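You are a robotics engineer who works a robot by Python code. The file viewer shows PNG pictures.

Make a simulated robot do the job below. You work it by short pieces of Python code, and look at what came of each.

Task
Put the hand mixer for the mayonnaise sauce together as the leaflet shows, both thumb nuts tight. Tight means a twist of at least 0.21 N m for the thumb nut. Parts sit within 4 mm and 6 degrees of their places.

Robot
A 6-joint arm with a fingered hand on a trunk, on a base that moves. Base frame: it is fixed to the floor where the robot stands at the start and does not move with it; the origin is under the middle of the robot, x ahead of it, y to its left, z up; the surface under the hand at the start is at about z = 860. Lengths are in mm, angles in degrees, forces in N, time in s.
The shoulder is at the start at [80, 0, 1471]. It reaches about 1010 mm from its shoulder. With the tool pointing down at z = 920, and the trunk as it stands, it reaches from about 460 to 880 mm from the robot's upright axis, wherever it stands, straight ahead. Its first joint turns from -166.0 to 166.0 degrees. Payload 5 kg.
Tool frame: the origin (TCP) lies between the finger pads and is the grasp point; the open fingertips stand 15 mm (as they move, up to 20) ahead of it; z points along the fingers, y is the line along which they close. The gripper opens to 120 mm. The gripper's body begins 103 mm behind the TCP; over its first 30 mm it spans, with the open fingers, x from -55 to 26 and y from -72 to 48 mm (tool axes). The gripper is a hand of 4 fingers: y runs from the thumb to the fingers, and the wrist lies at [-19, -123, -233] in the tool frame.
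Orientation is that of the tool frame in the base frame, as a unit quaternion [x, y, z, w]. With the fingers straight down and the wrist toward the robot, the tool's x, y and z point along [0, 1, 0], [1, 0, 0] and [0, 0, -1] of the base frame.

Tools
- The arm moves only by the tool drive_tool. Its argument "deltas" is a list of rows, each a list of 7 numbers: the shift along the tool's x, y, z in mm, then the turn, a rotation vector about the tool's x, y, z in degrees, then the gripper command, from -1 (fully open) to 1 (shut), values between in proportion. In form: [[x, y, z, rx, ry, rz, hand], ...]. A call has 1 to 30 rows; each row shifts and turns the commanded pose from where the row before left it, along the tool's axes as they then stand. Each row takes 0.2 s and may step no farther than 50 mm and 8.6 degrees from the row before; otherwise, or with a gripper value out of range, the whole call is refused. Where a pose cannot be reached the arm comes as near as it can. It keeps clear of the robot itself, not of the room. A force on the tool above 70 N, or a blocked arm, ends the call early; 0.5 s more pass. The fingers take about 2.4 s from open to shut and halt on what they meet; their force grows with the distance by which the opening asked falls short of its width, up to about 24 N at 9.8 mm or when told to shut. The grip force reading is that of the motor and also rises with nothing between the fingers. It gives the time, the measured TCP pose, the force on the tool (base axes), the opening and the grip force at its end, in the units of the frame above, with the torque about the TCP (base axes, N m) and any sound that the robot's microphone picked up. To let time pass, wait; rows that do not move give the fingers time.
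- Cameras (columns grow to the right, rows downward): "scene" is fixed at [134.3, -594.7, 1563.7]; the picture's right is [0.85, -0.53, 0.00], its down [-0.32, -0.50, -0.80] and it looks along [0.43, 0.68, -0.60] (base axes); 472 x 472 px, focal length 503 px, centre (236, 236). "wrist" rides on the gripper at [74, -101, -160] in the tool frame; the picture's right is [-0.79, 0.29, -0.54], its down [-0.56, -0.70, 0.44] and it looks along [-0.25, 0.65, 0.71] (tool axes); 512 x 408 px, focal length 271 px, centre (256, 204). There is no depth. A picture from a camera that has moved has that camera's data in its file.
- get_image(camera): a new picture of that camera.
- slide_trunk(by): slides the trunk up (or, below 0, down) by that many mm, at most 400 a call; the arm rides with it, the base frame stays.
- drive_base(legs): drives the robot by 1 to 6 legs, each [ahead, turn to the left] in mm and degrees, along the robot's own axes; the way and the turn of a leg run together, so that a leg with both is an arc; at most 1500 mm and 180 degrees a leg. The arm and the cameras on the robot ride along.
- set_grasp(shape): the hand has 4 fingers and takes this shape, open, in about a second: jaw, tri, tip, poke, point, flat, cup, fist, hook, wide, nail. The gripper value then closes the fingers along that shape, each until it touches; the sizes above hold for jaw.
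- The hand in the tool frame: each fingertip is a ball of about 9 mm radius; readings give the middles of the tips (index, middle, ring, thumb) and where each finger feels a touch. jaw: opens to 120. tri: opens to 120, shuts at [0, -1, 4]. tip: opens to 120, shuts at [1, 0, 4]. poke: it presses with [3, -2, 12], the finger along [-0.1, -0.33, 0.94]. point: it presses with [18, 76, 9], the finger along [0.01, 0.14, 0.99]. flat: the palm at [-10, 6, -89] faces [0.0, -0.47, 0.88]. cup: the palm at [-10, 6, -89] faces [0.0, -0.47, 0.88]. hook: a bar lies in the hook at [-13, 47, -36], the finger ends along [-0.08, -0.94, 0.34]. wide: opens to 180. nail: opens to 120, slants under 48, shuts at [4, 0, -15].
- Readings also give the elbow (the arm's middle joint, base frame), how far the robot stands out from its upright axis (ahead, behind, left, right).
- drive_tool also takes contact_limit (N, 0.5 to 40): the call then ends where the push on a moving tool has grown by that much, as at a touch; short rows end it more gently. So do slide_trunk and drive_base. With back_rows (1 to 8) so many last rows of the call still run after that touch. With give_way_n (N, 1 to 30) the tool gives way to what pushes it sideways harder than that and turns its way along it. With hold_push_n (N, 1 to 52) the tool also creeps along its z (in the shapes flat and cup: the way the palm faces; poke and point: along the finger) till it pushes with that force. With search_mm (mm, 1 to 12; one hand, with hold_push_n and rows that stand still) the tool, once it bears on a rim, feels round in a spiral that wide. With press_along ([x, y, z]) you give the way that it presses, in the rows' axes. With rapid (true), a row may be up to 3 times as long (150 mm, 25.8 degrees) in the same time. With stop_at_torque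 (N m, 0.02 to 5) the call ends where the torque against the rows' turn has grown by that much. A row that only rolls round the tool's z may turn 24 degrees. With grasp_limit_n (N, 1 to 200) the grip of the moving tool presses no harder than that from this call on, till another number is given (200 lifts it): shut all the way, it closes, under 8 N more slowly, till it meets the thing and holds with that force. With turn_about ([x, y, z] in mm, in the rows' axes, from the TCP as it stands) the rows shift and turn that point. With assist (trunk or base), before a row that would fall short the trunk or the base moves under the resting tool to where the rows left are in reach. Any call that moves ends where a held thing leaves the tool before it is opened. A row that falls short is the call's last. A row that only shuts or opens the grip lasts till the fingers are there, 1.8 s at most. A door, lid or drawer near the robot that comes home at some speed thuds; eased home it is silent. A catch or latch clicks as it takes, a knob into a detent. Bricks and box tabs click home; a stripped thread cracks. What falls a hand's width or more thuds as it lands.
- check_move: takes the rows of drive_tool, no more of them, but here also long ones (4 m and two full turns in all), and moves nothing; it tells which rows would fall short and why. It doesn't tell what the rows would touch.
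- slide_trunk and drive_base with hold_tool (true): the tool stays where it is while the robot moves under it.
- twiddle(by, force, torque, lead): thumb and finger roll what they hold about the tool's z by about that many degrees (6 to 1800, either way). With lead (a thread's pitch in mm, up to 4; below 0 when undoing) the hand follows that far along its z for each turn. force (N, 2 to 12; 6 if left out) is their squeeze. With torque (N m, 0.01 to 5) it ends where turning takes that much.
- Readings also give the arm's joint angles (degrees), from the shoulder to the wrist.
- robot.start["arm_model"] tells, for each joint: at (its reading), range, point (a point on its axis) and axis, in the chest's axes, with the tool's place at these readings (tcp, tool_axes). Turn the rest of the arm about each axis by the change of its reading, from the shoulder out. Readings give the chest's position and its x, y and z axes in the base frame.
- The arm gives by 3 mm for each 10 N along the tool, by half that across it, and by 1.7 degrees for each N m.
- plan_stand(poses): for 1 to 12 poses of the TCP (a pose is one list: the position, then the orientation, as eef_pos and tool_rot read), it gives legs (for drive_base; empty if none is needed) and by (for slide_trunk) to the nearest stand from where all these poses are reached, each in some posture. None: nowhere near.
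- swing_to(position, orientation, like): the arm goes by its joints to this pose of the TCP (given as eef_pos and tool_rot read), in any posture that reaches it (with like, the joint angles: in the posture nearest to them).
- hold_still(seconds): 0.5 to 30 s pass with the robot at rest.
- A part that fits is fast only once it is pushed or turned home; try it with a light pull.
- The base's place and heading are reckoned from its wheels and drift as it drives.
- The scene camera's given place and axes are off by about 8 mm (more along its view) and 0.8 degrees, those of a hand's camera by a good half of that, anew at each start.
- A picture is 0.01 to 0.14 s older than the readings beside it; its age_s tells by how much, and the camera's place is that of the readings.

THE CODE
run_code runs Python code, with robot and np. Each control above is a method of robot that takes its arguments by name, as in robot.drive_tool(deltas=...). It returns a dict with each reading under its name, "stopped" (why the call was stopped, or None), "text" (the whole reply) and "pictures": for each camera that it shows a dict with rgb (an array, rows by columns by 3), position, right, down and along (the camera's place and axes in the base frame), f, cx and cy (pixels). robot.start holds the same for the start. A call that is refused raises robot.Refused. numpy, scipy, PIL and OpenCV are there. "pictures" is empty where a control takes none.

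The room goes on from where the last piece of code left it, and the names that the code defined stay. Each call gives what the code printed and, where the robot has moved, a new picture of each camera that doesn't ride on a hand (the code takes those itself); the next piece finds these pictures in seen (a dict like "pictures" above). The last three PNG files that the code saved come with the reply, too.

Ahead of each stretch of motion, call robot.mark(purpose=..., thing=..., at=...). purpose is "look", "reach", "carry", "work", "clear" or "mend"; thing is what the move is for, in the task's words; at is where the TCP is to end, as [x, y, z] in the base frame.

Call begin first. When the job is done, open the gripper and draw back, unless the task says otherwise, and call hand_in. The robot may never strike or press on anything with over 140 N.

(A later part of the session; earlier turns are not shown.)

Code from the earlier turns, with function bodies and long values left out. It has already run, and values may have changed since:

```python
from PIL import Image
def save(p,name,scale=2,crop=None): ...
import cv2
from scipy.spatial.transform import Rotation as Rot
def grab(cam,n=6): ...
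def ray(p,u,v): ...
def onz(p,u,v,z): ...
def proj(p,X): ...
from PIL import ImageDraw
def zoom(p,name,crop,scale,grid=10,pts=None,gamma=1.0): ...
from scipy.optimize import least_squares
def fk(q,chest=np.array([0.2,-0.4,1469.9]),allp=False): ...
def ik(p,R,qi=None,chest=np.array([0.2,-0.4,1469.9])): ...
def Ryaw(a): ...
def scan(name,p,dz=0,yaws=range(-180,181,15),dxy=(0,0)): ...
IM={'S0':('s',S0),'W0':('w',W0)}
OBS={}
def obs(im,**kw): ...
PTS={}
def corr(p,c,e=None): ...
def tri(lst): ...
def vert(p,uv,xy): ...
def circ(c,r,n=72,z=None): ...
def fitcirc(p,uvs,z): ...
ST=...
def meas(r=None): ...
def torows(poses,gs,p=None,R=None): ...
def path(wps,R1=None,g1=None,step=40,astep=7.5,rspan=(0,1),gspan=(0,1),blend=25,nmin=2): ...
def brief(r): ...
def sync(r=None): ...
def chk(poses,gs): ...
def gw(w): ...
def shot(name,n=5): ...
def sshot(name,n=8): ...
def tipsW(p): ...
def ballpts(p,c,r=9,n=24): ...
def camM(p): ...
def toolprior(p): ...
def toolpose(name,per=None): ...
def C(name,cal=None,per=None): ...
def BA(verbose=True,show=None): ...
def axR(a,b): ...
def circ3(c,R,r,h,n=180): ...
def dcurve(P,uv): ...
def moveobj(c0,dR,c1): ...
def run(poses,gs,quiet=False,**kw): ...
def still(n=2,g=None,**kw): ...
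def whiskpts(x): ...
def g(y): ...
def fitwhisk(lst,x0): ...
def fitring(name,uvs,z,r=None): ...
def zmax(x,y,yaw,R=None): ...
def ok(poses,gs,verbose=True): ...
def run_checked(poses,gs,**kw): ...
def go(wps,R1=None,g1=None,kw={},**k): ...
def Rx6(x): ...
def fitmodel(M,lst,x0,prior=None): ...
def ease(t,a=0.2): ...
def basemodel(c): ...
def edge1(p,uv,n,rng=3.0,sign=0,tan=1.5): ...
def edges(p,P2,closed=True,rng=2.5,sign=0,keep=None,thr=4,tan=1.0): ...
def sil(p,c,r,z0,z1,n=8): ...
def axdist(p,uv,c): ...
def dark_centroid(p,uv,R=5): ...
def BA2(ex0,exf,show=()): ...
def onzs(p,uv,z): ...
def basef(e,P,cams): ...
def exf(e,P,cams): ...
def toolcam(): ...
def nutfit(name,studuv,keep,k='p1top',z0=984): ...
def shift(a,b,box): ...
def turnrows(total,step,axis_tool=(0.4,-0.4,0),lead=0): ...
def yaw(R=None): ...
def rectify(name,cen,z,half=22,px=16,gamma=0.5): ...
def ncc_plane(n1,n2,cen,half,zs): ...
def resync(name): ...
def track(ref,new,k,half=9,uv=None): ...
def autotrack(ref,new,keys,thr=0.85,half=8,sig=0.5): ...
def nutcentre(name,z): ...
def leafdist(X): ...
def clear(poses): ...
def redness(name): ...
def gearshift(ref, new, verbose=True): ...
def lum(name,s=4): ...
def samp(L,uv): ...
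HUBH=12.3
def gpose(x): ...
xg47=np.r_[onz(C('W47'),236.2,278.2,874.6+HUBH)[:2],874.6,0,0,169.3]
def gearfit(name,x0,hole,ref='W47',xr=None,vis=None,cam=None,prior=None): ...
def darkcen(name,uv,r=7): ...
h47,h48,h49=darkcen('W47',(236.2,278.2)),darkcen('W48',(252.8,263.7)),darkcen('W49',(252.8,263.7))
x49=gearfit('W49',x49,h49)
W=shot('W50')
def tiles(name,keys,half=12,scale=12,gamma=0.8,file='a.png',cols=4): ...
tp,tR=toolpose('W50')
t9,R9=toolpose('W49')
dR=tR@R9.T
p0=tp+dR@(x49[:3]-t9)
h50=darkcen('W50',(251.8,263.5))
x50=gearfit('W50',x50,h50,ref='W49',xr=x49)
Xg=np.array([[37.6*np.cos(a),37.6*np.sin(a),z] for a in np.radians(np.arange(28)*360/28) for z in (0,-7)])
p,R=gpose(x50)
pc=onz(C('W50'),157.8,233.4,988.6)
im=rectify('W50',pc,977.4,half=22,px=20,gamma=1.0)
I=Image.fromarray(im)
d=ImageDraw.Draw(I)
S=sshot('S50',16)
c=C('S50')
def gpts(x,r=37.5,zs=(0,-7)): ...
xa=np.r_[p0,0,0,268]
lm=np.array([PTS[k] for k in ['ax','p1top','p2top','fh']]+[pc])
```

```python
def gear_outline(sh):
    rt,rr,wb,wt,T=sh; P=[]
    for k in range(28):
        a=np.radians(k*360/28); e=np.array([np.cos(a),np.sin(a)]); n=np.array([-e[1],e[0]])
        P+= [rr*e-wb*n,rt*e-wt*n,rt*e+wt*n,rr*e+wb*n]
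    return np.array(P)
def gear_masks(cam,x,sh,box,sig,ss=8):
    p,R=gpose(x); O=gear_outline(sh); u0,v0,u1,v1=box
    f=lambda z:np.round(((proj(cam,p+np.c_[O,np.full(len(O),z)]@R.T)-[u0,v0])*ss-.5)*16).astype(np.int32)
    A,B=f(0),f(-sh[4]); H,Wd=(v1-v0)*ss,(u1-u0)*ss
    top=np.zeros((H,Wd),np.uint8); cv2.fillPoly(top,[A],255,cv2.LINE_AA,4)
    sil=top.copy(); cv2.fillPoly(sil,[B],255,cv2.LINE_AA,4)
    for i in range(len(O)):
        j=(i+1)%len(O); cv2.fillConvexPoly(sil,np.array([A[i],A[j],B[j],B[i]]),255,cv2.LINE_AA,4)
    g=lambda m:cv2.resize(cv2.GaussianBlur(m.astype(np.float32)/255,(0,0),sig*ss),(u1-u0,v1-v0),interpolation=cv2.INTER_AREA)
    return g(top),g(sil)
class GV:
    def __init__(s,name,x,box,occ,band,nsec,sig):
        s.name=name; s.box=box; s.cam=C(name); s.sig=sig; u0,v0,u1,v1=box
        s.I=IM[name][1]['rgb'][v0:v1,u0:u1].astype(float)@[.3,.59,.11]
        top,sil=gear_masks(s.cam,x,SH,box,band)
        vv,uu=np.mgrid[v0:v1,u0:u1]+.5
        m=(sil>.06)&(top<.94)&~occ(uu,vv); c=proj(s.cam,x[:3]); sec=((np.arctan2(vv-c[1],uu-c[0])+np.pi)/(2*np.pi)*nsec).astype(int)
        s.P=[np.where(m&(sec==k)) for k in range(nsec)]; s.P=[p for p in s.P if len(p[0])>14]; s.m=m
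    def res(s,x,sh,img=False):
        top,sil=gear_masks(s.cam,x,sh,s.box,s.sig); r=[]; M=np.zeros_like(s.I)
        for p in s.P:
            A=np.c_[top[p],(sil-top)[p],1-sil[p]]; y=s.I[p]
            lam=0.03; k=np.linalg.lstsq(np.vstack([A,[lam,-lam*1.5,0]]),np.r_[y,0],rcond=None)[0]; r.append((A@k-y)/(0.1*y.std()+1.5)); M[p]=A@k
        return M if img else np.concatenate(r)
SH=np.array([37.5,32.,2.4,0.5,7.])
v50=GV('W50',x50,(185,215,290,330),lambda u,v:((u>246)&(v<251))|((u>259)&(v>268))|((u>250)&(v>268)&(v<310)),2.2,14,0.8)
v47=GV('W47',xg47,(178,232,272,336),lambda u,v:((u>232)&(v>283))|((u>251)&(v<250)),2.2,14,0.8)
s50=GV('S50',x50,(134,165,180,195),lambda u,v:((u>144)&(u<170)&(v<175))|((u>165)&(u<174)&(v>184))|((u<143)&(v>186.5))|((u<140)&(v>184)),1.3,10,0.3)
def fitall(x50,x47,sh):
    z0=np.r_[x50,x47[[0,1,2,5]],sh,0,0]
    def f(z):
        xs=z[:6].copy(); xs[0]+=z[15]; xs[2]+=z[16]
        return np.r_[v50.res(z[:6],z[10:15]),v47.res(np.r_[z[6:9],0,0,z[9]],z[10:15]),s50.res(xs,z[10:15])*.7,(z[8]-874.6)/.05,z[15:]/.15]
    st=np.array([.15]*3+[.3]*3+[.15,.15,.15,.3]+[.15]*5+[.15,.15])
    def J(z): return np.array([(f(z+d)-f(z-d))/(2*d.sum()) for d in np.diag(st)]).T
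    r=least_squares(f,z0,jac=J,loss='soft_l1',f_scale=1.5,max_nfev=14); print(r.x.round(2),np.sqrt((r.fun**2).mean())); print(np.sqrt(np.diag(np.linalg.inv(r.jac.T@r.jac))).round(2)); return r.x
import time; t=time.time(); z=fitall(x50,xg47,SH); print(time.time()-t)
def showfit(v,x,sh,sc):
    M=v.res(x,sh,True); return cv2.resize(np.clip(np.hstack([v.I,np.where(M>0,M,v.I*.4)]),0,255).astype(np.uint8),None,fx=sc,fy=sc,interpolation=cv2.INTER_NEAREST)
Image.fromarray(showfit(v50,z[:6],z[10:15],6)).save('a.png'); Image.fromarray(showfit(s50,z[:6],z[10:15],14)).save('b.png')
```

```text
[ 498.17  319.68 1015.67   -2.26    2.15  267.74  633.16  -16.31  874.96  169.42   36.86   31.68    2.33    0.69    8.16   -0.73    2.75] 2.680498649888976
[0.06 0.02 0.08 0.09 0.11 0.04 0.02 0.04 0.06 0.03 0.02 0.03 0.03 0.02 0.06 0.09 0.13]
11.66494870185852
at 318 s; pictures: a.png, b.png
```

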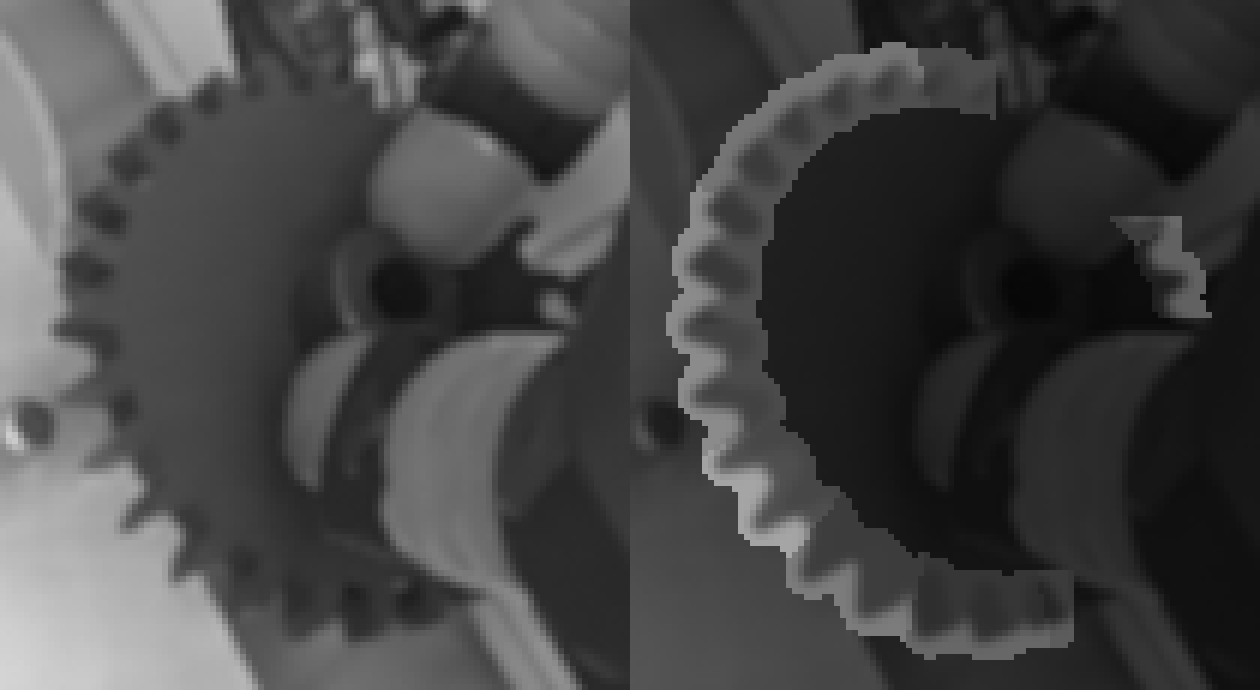

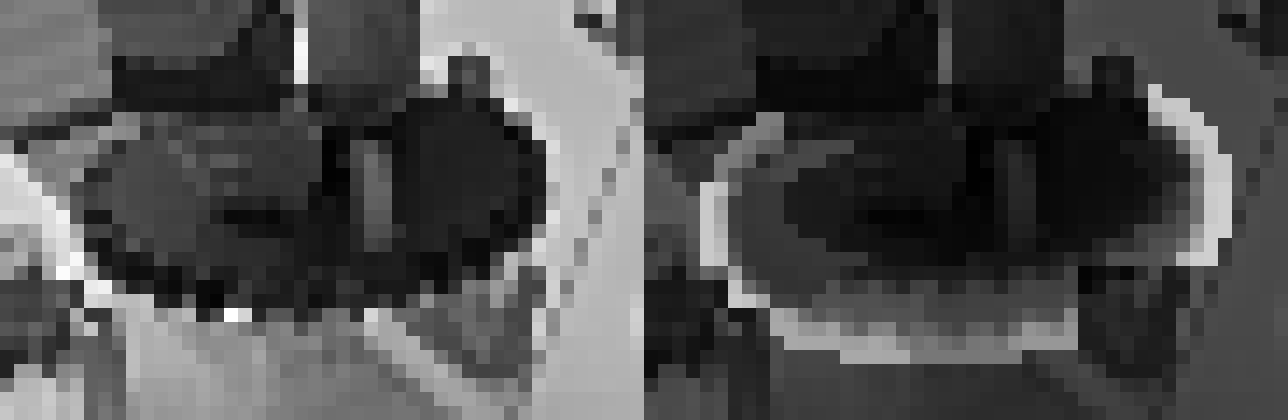

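```python
SH=np.array([36.9,31.7,2.33,0.69,8.0]); 
def lsq(f,z0,st,**k):
    J=lambda z:np.array([(f(z+d)-f(z-d))/(2*d.sum()) for d in np.diag(st)]).T
    r=least_squares(f,z0,jac=J,max_nfev=15,**k); print(r.x.round(2),'rms',np.sqrt((r.fun**2).mean()).round(2),'sd',np.sqrt(np.diag(np.linalg.inv(r.jac.T@r.jac))).round(2)); return r.x
rob=lambda r,c=1.5: np.sign(r)*c*np.sqrt(2*(np.sqrt(1+(r/c)**2)-1))
st=np.array([.15]*3+[.3]*3)
hole=lambda x,n,h:(proj(C(n),gpose(x)[0]+gpose(x)[1]@[0,0,HUBH])-h)/.1
x0=np.array([497.5,319.3,1017,-2,2,267.7])
s50=GV('S50',x0,(134,165,180,195),lambda u,v:((u>144)&(u<170)&(v<175))|((u>165)&(u<174)&(v>184))|((u<143)&(v>186.5))|((u<140)&(v>184)),1.3,10,0.3)
print('scene+bore'); xa=lsq(lambda x:np.r_[rob(s50.res(x,SH)),hole(x,'W50',h50),(x[5]-267.7)/.1],x0,st)
print('wrist+bore'); xb=lsq(lambda x:np.r_[rob(v50.res(x,SH)),hole(x,'W50',h50)],x0,st)
print('all'); xc=lsq(lambda x:np.r_[rob(v50.res(x,SH))*.6,rob(s50.res(x,SH)),hole(x,'W50',h50)],x0,st)
print('47 free'); xd=lsq(lambda x:np.r_[rob(v47.res(x,SH)),hole(x,'W47',h47)],xg47,st)
zoom(S,'a.png',(128,160,183,200),18,gamma=0.8,pts=proj(c,gpts(xc,36.9,(0,-8))))
Image.fromarray(showfit(s50,xc,SH,14)).save('b.png')
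for x in (xa,xb,xc): print((gpose(x)[0]+gpose(x)[1]@[0,0,-8]).round(2), gpose(x)[1][:,2].round(3))
```

```text
scene+bore
[ 497.06  319.39 1018.12   -3.78    2.26  267.85] rms 1.98 sd [0.05 0.07 0.07 0.18 0.12 0.08]
wrist+bore
[ 498.08  319.71 1016.04   -2.68    0.72  267.63] rms 2.02 sd [0.03 0.01 0.04 0.05 0.11 0.03]
all
[ 497.16  319.72 1017.71   -3.13    2.26  267.52] rms 1.37 sd [0.03 0.02 0.05 0.09 0.08 0.05]
47 free
[633.21 -16.5  874.68  -0.61  -0.69 169.72] rms 1.39 sd [0.02 0.04 0.07 0.09 0.08 0.04]
[ 496.74  318.87 1010.15] [0.039 0.066 0.997]
[ 497.98  319.33 1008.05] [0.013 0.047 0.999]
[ 496.84  319.29 1009.73] [0.039 0.055 0.998]
at 318 s; pictures: a.png, b.png
```

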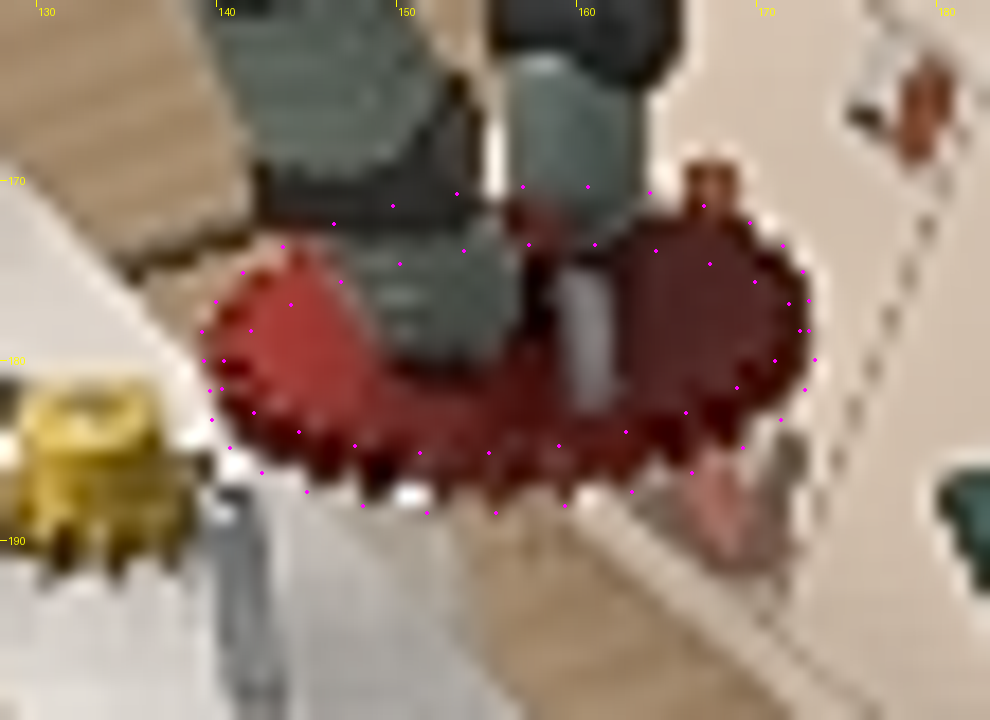

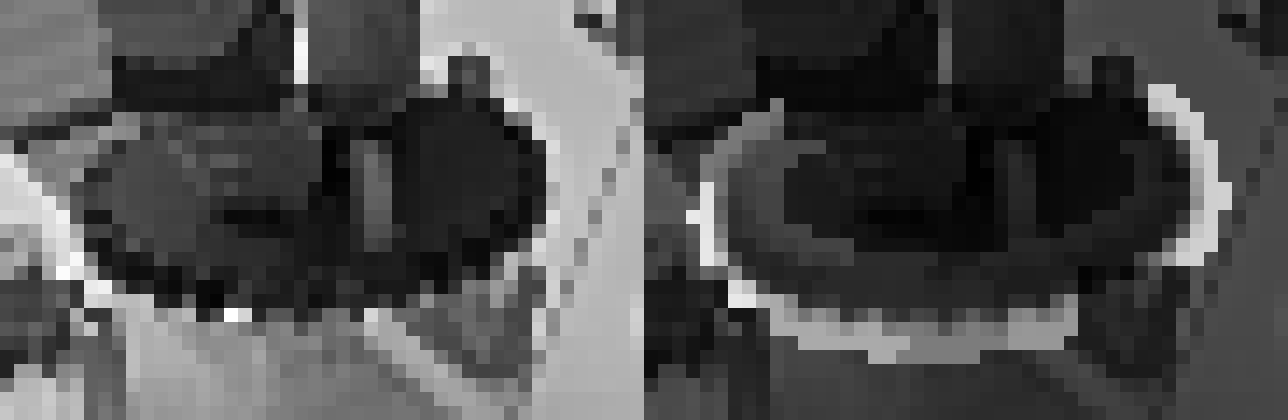

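```python
xg=np.array([497.5,319.6,1017.2,-3.0,1.6,267.6]); p,R=gpose(xg)
resync('W50')
GB=ST['R'].T@(p+R@[0,0,-8]-ST['p']); GRt=ST['R'].T@R; print(GB)
def gtarget(bottom,yw):
    Rt=Rot.from_euler('z',yw,degrees=True).as_matrix()@GRt.T; return np.array(bottom)-Rt@GB,Rt
pt,Rt=gtarget([460.8,328.1,1002.5],270.0)
robot.mark(purpose='carry',thing='red gear onto the bridge axle',at=gtarget([460.8,328.1,971],270.0)[0].round(1).tolist())
r=go([pt+[4,-1,4],pt],Rt,step=12,blend=6)
W=shot('W51'); W['usecmd']=False; S=sshot('S51',16)
autotrack('W50','W51',['fh','p1top','p2top','pinkC','pinkD','lfBL'])
BA(show=['ax']); tp,tR=toolpose('W51'); print(tp,meas()[0],tp+tR@GB)
pts=proj(C('W51'),np.array([PTS[k] for k in ['ax','wt3','fh','p1top','p2top']]))
zoom(W,'w.png',(130,110,330,400),4,gamma=0.8,pts=pts)
zoom(S,'a.png',(108,158,183,218),14,gamma=0.8)
```

```text
[ 1.84455839  0.30459748 25.63754031]
t 319.4 pos [ 461.3  325.3 1027.2] cmd-meas [-0.4 -0.1  0.8] rot err [-0.28 -0.14  0.2 ] F [0.0, -0.5, -1.5] T [0.01, 0.03, 0.01] w 12.3 gf 5.3 stopped None
    fingertips: [[1.6, 15.4, 4.8], [-10.9, -3.2, -68.9], [-32.8, -4.9, -76.6], [1.5, -16.6, 3.0]]
    touch: [[3.4, 8.8, 5.0], -, -, [2.4, -9.1, 3.9]]
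    joint angles: [-37.9, -0.1, 0.0, 113.7, 0.4, -73.4, 2.2]
    joints allow a turn about the tool's z of: [90.0, -100.0]
    chest position: [-0.3, -0.0, 1560.4]
fh [179.1 198.2] 0.98 [0.4 0.2] | p1top [152.6 128.2] 0.98 [0.6 0.3] | p2top [267.1 348.8] 0.88 [0.5 0. ] | pinkC [102.5  82.6] 0.98 [0.8 0.6] | pinkD [154.3  34.8] 0.98 [0.  0.4] | lfBL [184.  136.5] 0.7 [ 4.5 -2.9] | 
cal s [-0.34 -5.38 -3.57 -0.02 -0.41  1.27] w [ 0.39 -2.63  3.96 -0.13 -0.35  0.08] sd w [0.39 0.37 0.44 0.07 0.07 0.05]
ax [460.9 328.1 999. ] [0.4 0.3 0.7]
rms 0.45 big []
tobs [ 0.3  0.9 -0.7 -0.1 -0.3  0.6  0.  -0.1  0.3  0.1 -0.2 -0.2  0.1 -0.7]
[ 460.76445878  325.26188941 1026.7119102 ] [ 461.3  325.3 1027.2] [ 460.56503243  328.370116   1001.19568389]
at 319 s; pictures: scene, w.png, a.png
```

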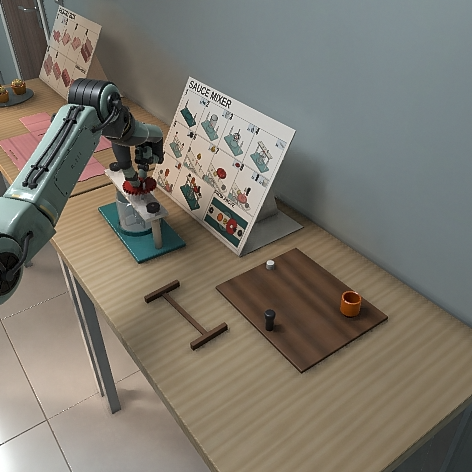

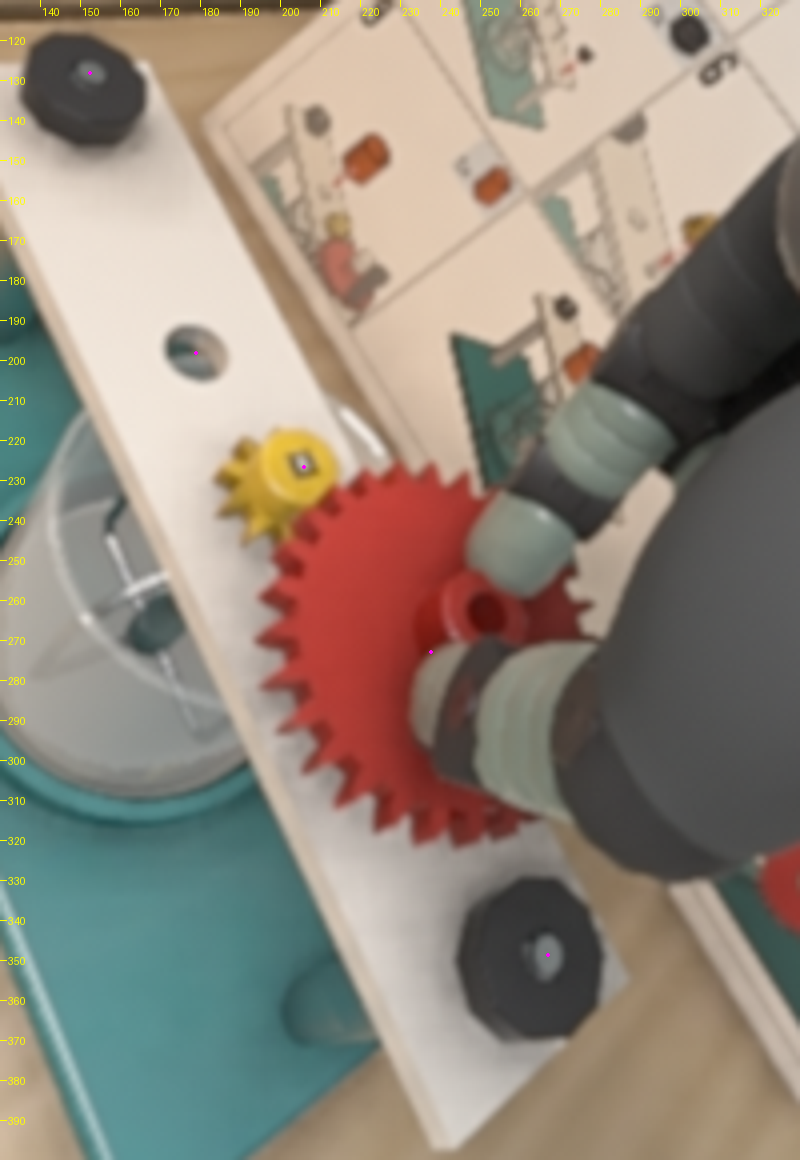

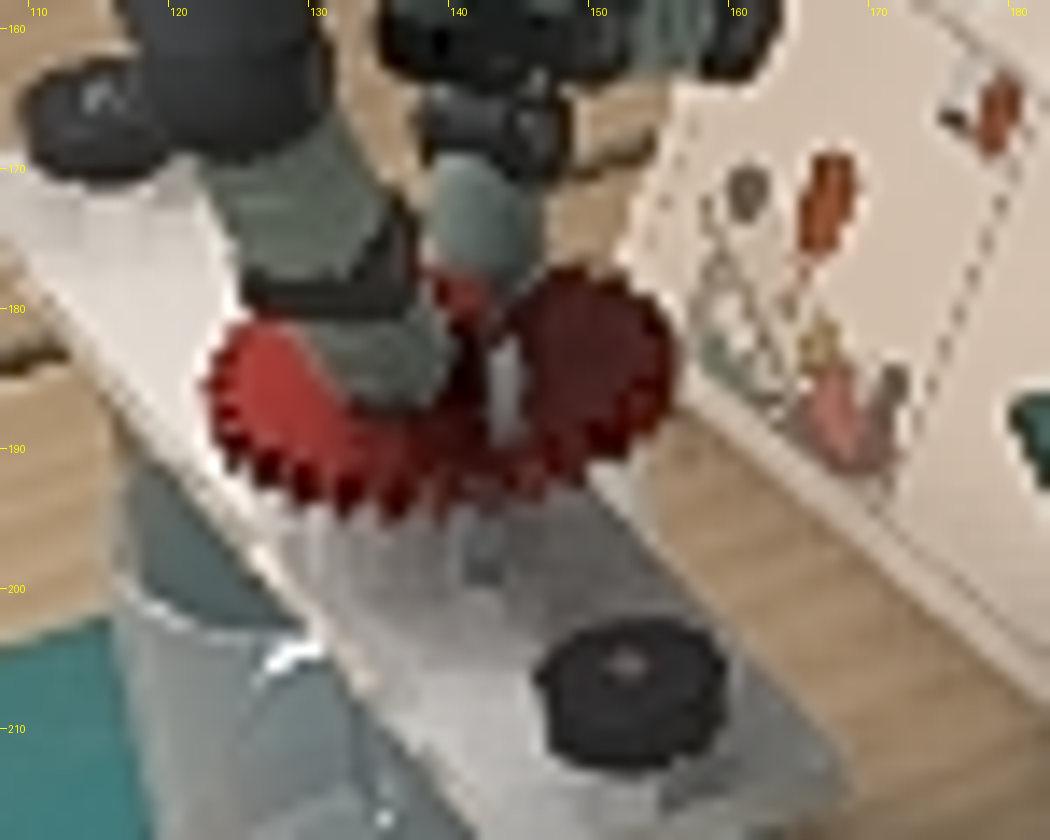

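```python
def gx(name):
    tp,tR=toolpose(name); R=tR@GRt; p=tp+tR@GB+R@[0,0,8]
    r=least_squares(lambda a:(Rx6(np.r_[0,0,0,a])-R).ravel(),[0,0,270.]); return np.r_[p,r.x]
x0=gx('W51'); print(x0.round(2)); h51=darkcen('W51',(251.6,263.3)); print(h51)
occW=lambda u,v:((u>246)&(v<251))|((u>259)&(v>268))|((u>250)&(v>268)&(v<310))
v51=GV('W51',x0,(185,215,290,330),lambda u,v:occW(u,v)|((u<216)&(v<247)),2.2,14,0.8)
s51=GV('S51',x0,(117,172,162,200),lambda u,v:((u>124.5)&(u<147)&(v<182))|((u>140)&(u<145)&(v>193))|((u>156.5)&(v<189)),1.3,10,0.3)
print('scene+bore'); xa=lsq(lambda x:np.r_[rob(s51.res(x,SH)),hole(x,'W51',h51),(x[5]-270)/.1],x0,st)
print('wrist+bore'); xb=lsq(lambda x:np.r_[rob(v51.res(x,SH)),hole(x,'W51',h51)],x0,st)
print('all'); xc=lsq(lambda x:np.r_[rob(v51.res(x,SH))*.6,rob(s51.res(x,SH)),hole(x,'W51',h51)],x0,st)
for x in (xa,xb,xc): print((gpose(x)[0]+gpose(x)[1]@[0,0,-8]).round(2), gpose(x)[1][:,2].round(3))
```

```text
[ 460.59  328.32 1009.2     0.39    0.14  269.85]
[251.86206354 263.61440455]
scene+bore
[ 459.88  327.96 1010.64   -0.67    0.16  270.07] rms 2.12 sd [0.06 0.09 0.07 0.21 0.13 0.08]
wrist+bore
[ 461.35  328.47 1007.97    0.19   -0.23  269.83] rms 1.46 sd [0.04 0.01 0.06 0.06 0.08 0.02]
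all
[ 460.19  328.41 1009.91   -0.2     0.27  269.74] rms 1.2 sd [0.03 0.02 0.05 0.07 0.07 0.04]
[ 459.85  327.87 1002.64] [0.003 0.012 1.   ]
[461.38 328.5  999.97] [-0.004 -0.003  1.   ]
[ 460.16  328.39 1001.91] [0.005 0.003 1.   ]
at 319 s; pictures: none, as the robot has not moved
```

```python
resync('W51')
pt,Rt=gtarget([460.95,328.0,981.0],270.0)
r=go([pt+[0,0,19],pt],Rt,step=2.2,blend=1,kw=dict(contact_limit=2.0))
W=shot('W52'); W['usecmd']=False
autotrack('W51','W52',['fh','p1top','p2top','pinkC','pinkD'])
BA(show=['ax']); tp,tR=toolpose('W52'); print(tp,meas()[0],tp+tR@GB)
zoom(W,'w.png',(170,190,310,340),7,gamma=0.8)
```

```text
t 321.9 pos [ 462.2  325.5 1008.4] cmd-meas [-1.1 -0.4 -1.9] rot err [ 0.13  0.17 -0.05] F [0.2, -0.2, 0.4] T [0.0, 0.01, 0.0] w 10.4 gf 5.5 stopped None
    fingertips: [[1.6, 15.4, 4.8], [-10.9, -3.2, -68.9], [-32.8, -4.9, -76.6], [0.7, -16.3, 3.5]]
    touch: [[3.2, 8.9, 5.5], -, -, [0.9, -8.4, 5.4]]
    joint angles: [-38.2, -0.9, 0.0, 111.1, -0.3, -70.0, 2.1]
    joints allow a turn about the tool's z of: [90.0, -110.0]
    chest position: [-0.3, 0.1, 1560.4]
fh [185.6 186.8] 0.99 [ 0.  -0.6] | p1top [158.2 113. ] 0.92 [ 0.2 -0.4] | p2top [280.7 345.9] 0.99 [ 0.4 -1.1] | pinkC [103.2  70.2] 0.98 [-0.4 -0.4] | pinkD [156.8  24.6] 0.97 [-0.1  0.1] | 
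cal s [-0.38 -5.47 -3.65 -0.02 -0.41  1.28] w [ 0.37 -2.63  3.92 -0.13 -0.34  0.09] sd w [0.38 0.37 0.44 0.06 0.07 0.05]
ax [460.9 328.2 999.1] [0.4 0.3 0.7]
rms 0.44 big []
tobs [ 0.3  0.9 -0.7 -0.1 -0.3  0.6  0.1 -0.1  0.3  0.1 -0.2 -0.2  0.1 -0.7]
[ 461.29859418  325.46803842 1007.80252629] [ 462.2  325.5 1008.4] [461.28147472 328.37110189 982.2613717 ]
at 322 s; pictures: scene, w.png
```

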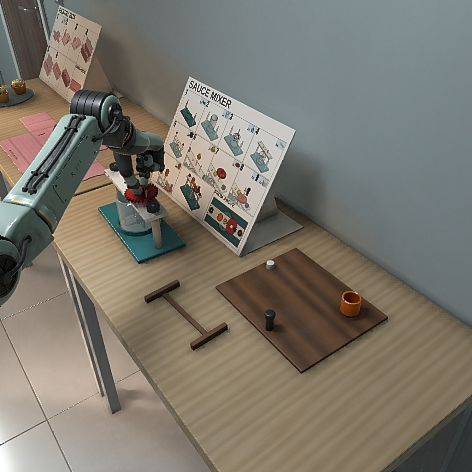

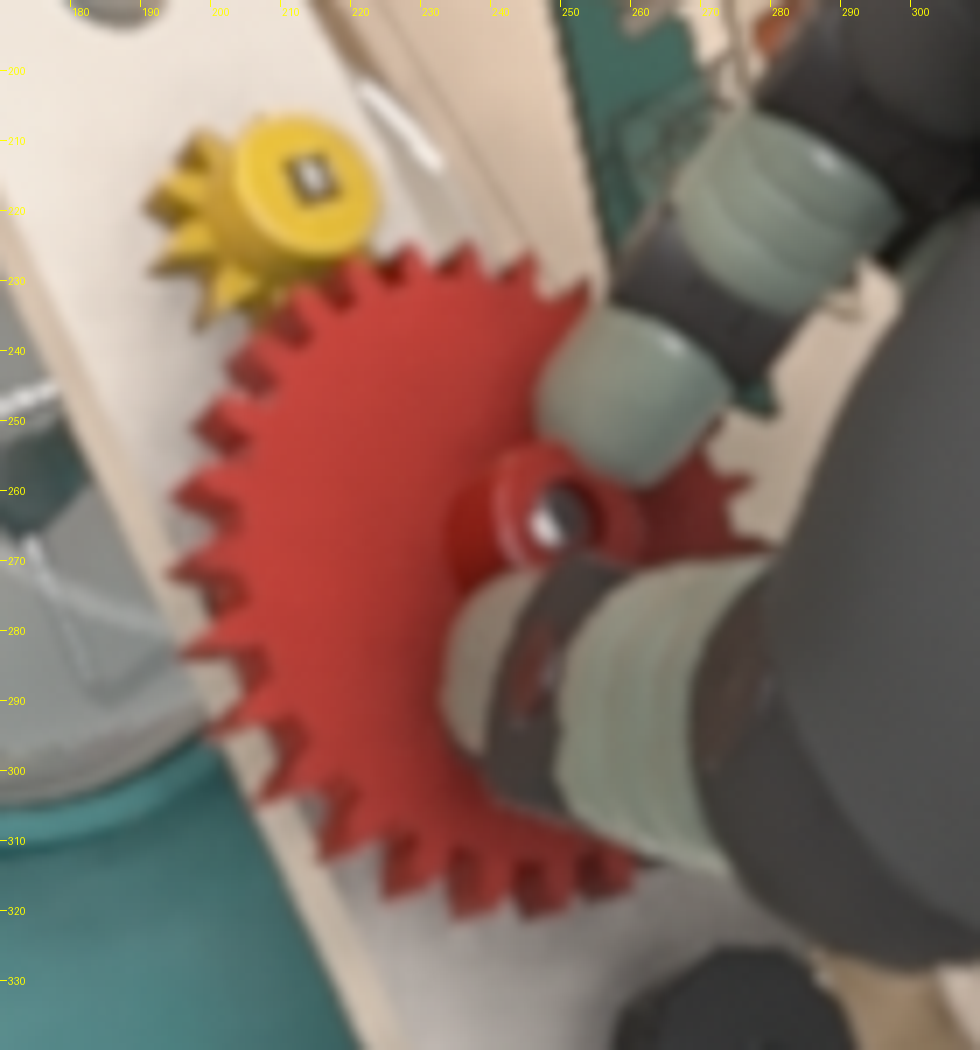

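```python
x0=gx('W52')+[0,0,0,0,0,1.5]; print(x0.round(2))
v52=GV('W52',x0,(185,215,290,330),lambda u,v:occW(u,v)|((u<226)&(v<238)),2.2,14,0.8)
xb=lsq(lambda x:np.r_[rob(v52.res(x,SH))],x0,st)
pc2=onz(C('W52'),214.6,215.4,988.6); print(pc2)
def pinview(name,cen,ph,file):
    im=rectify(name,cen,978.4,half=22,px=20,gamma=1.0); I=Image.fromarray(im); d=ImageDraw.Draw(I)
    for k in range(10):
        a=np.radians(ph+k*36); X=440-14.5*np.sin(a)*20; Y=440-14.5*np.cos(a)*20; d.ellipse([X-3,Y-3,X+3,Y+3],fill=(0,0,255))
    I.save(file)
pinview('W52',pc2,-4.5,'a.png'); pinview('W50',pc,-4.5,'b.png')
```

```text
[461.24 328.38 990.26  -0.07  -0.28 271.46]
[462.12 328.73 988.72   2.07  -1.32 272.93] rms 1.69 sd [0.04 0.01 0.07 0.07 0.08 0.03]
[461.97603259 376.93291017 988.6       ]
at 322 s; pictures: a.png, b.png
```

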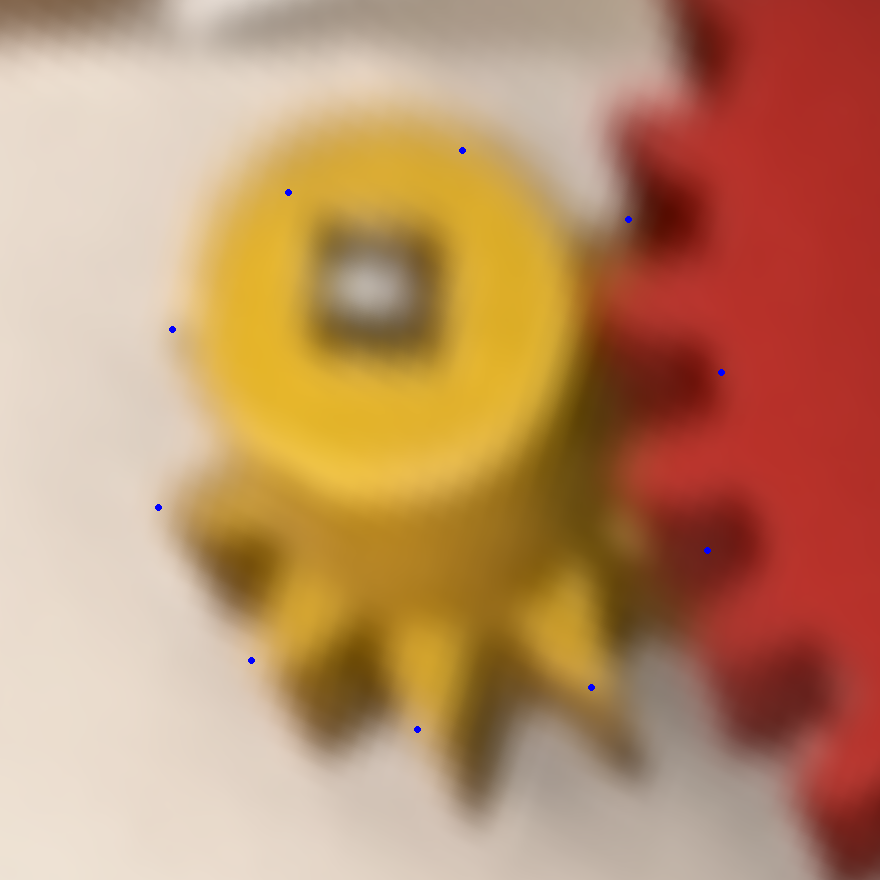

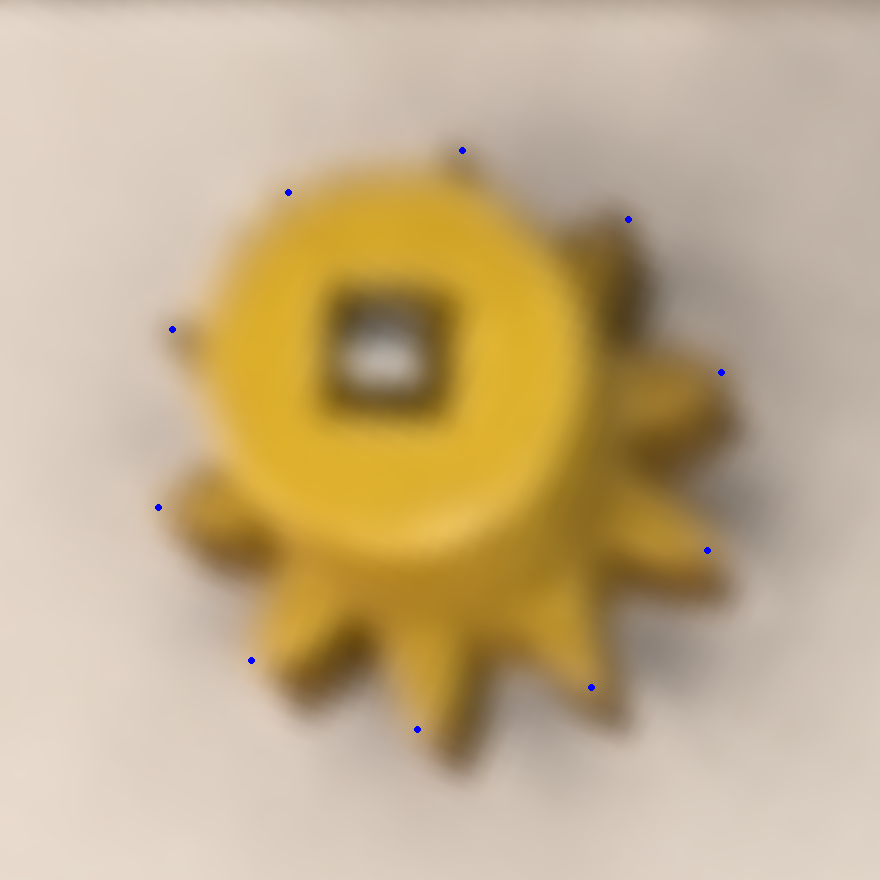

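```python
dR=Rot.from_euler('z',-2.8,degrees=True).as_matrix()
c0=ST['p']+ST['R']@GB
pt,Rt=moveobj(c0,dR,c0+[-0.2,0,-12])
r=go([pt],Rt,step=1.8,rspan=(0,0.15),kw=dict(contact_limit=2.5))
W=shot('W53'); W['usecmd']=False; S=sshot('S53',16)
autotrack('W52','W53',['fh','p1top','p2top','pinkC','pinkD'])
BA(show=['ax']); tp,tR=toolpose('W53'); print(tp,meas()[0],tp+tR@GB)
zoom(W,'w.png',(170,190,310,340),7,gamma=0.8)
zoom(S,'a.png',(108,158,183,218),14,gamma=0.8)
```

```text
t 323.9 pos [461.5 325.6 995. ] cmd-meas [-0.8 -0.5 -0.5] rot err [-0.05  0.31 -0.02] F [0.6, 0.0, 0.8] T [-0.03, -0.02, -0.07] w 14.5 gf 5.1 stopped None
    fingertips: [[1.6, 15.4, 4.8], [-10.9, -3.2, -68.9], [-32.8, -4.9, -76.6], [0.0, -15.5, 2.4]]
    touch: [[3.4, 8.6, 5.8], -, -, [1.7, -10.0, 4.9]]
    joint angles: [-39.1, -1.4, 0.0, 109.5, -2.8, -68.0, 5.9]
    joints allow a turn about the tool's z of: [90.0, -120.0]
    chest position: [-0.4, 0.1, 1560.4]
fh [186.5 180.1] 0.99 [ 0.5 -0. ] | p1top [154.1 102.8] 0.87 [0.4 0.2] | p2top [293.5 341.2] 0.98 [ 0.2 -0.7] | pinkC [91.1 60.9] 0.98 [0.2 0.2] | pinkD [145.1  12.5] 0.98 [ 0.2 -0. ] | 
cal s [-0.44 -5.5  -3.67 -0.02 -0.41  1.28] w [ 0.35 -2.63  3.89 -0.12 -0.34  0.09] sd w [0.38 0.37 0.43 0.06 0.07 0.05]
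ax [460.9 328.2 999.1] [0.4 0.3 0.7]
rms 0.44 big []
tobs [ 0.3  0.9 -0.7 -0.  -0.3  0.6  0.1 -0.1  0.3  0.1 -0.2 -0.2  0.1 -0.7]
[461.44117472 325.43715628 995.35834022] [461.5 325.6 995. ] [461.58176284 328.35664111 969.81943868]
at 324 s; pictures: scene, w.png, a.png
```

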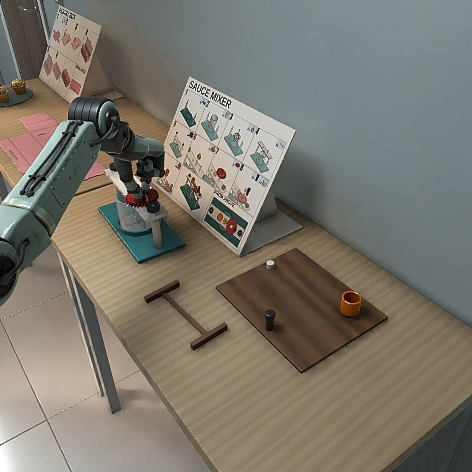

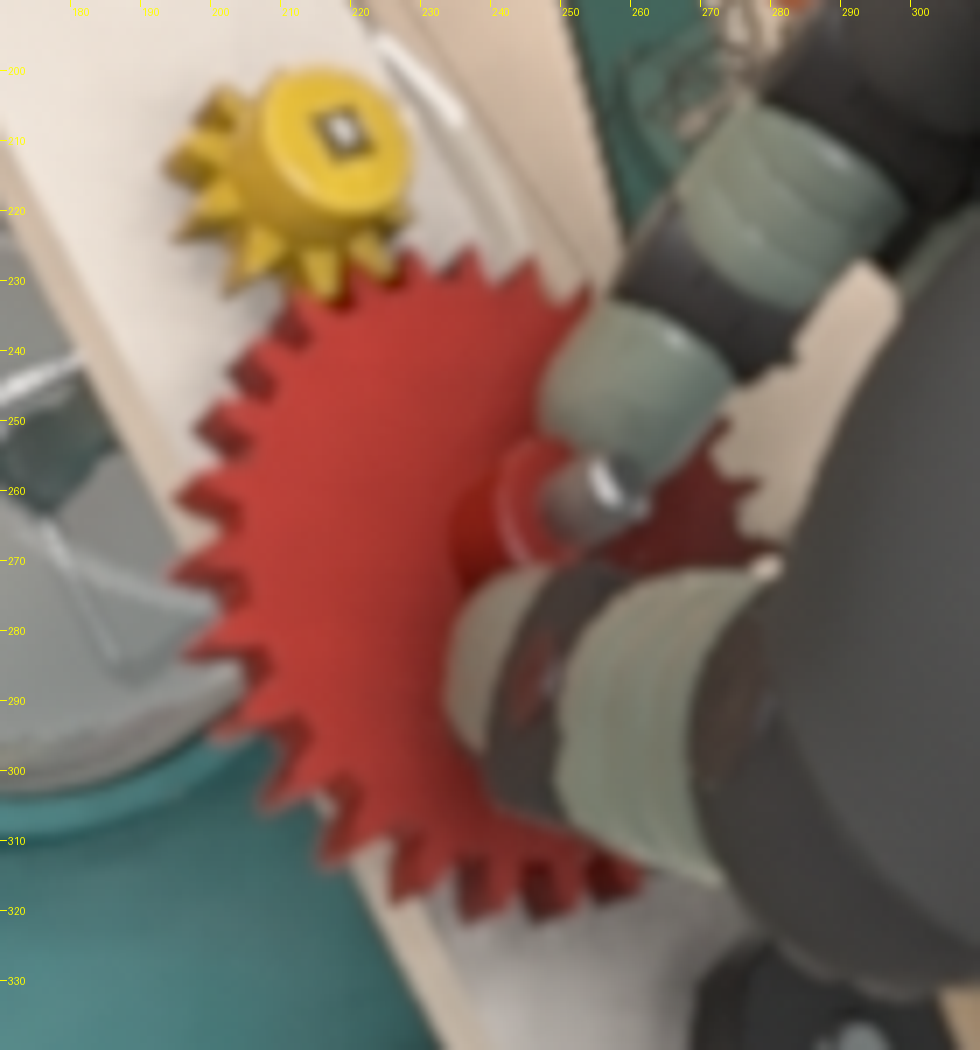

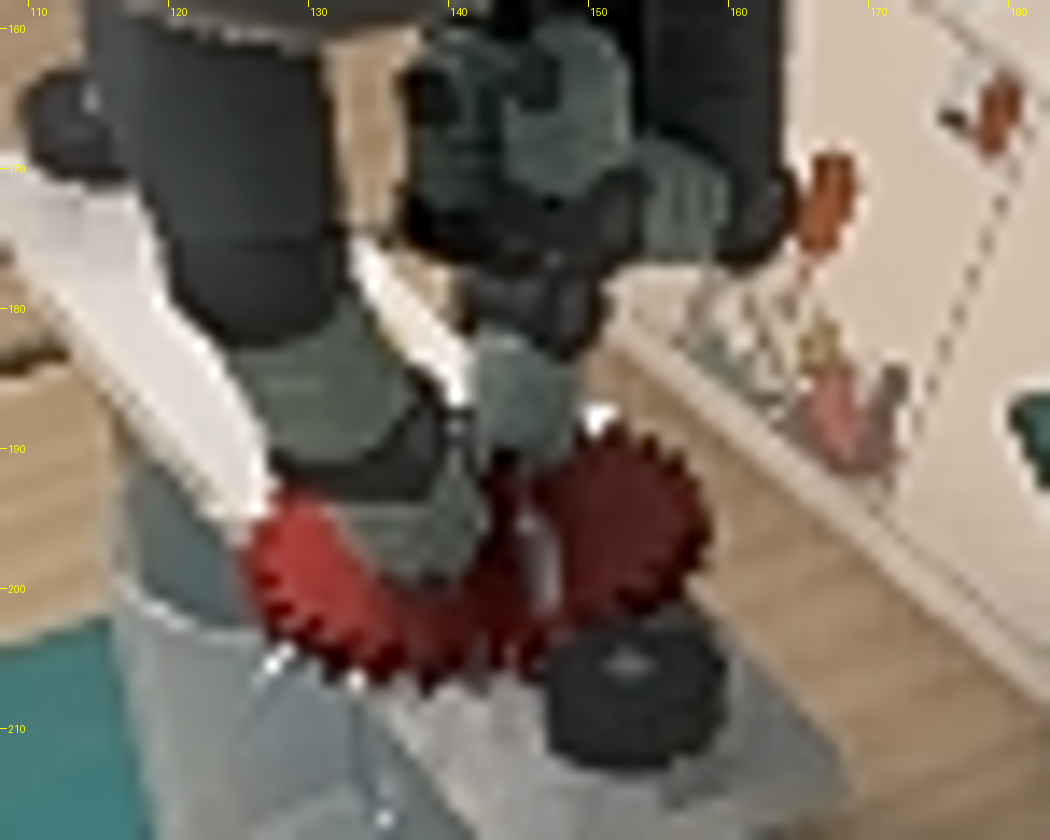

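```python
def leafrect(name,px=3):
    A,B,D,E=PTS['lfBL'],PTS['lfBR'],PTS['lfTL'],PTS['lfTR']
    w,h=420*px,300*px; s=(np.arange(w)+.5)/w; t=(np.arange(h)+.5)/h
    X=(D[None,None]*(1-s)[None,:,None]+E[None,None]*s[None,:,None])*(1-t)[:,None,None]+(A[None,None]*(1-s)[None,:,None]+B[None,None]*s[None,:,None])*t[:,None,None]
    uv=proj(C(name),X.reshape(-1,3)).reshape(h,w,2)-.5
    return np.clip(cv2.remap(IM[name][1]['rgb'].astype(np.float32),uv[...,0].astype(np.float32),uv[...,1].astype(np.float32),cv2.INTER_CUBIC),0,255).astype(np.uint8)
ims=[leafrect(n)[300:900,600:1260] for n in ['W14','W15','W7','S0','W35','W25']]
Image.fromarray(np.vstack([np.hstack(ims[:3]),np.hstack(ims[3:])])).save('a.png')
```

```text
at 324 s; pictures: a.png
```

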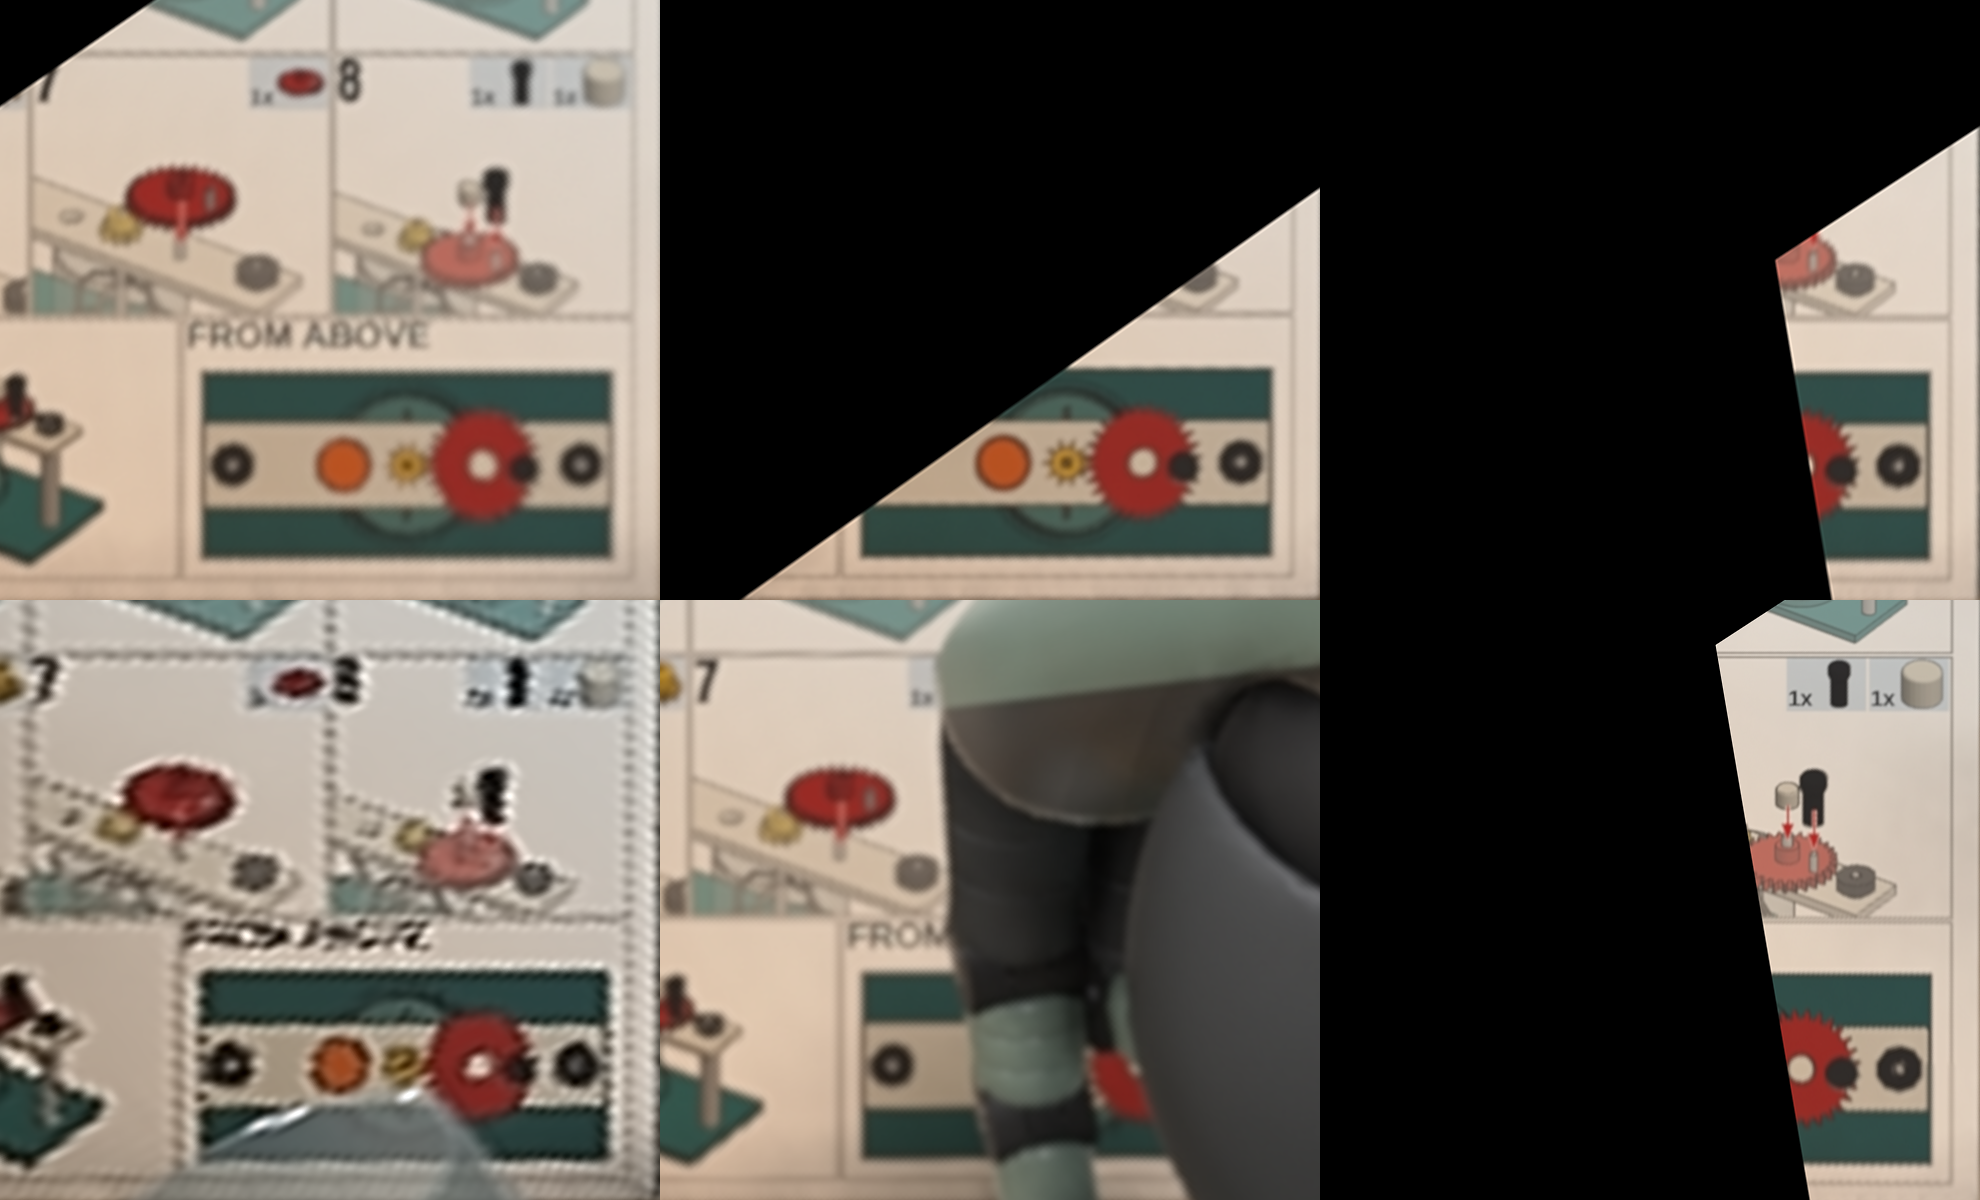

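```python
robot.mark(purpose='work',thing='red gear pressed down on the bridge',at=ST['p'].round(1).tolist())
z0=meas()[0][2]
r=still(3,hold_push_n=3); print('sank',z0-meas()[0][2])
robot.mark(purpose='clear',thing='red gear',at=[461,326,1040])
r=still(1,gw(33))
sync(r)
Rc=Ryaw(0)
tg=PTS['cap']-Rc@np.array([1.2,-0.5,0]); tg[2]=912
ps,gs=path([[ST['p'][0],ST['p'][1],1045],[520,200,1040],[600,70,965],tg],Rc,gw(34),rspan=(0.15,0.8),blend=30)
print(len(ps),clear(ps),ok(ps,gs)); print([p.round(0).tolist() for p,_ in ps[:7]])
```

```text
t 325.1 pos [461.1 325.3 994.6] cmd-meas [-0.4 -0.2 -0.1] rot err [ 0.1   0.1  -0.03] F [2.4, 1.2, 0.7] T [0.03, 0.0, -0.07] w 14.2 gf 11.7 stopped None
    mean force: [0.77, 0.18, 2.7]
    fingertips: [[1.6, 15.5, 5.6], [-10.9, -3.2, -68.9], [-32.8, -5.7, -77.4], [-0.3, -15.5, 2.3]]
    touch: [[2.8, 8.4, 4.9], -, -, [2.1, -10.0, 5.9]]
    joint angles: [-39.2, -1.4, 0.0, 109.5, -2.8, -68.1, 5.9]
    joints allow a turn about the tool's z of: [100.0, -120.0]
    chest position: [-0.6, -0.2, 1560.4]
sank 0.39999999999997726
t 326.8 pos [461.1 325.4 995.1] cmd-meas [-0.4 -0.3 -0.5] rot err [ 0.1   0.1  -0.03] F [0.9, 0.0, 4.3] T [-0.08, 0.13, -0.05] w 36.2 gf 0.1 stopped None
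    mean force: [0.58, 0.4, 2.9]
    fingertips: [[1.3, 25.7, 5.0], [-10.6, -4.7, -56.1], [-32.4, -7.6, -66.0], [-0.3, -29.2, 4.7]]
    touch: [-, -, -, [-0.2, -34.3, 15.2]]
    joint angles: [-39.1, -1.3, 0.0, 109.5, -2.8, -68.2, 5.9]
    joints allow a turn about the tool's z of: [100.0, -120.0]
    chest position: [-0.8, -0.2, 1560.5]
14 [163. 239.  43. 114. 198. 150.  54. 134.  75.] True
[[461.0, 325.0, 1001.0], [461.0, 325.0, 1018.0], [467.0, 313.0, 1042.0], [483.0, 280.0, 1043.0], [499.0, 246.0, 1042.0], [515.0, 212.0, 1039.0], [532.0, 181.0, 1029.0]]
at 327 s; pictures: scene
```

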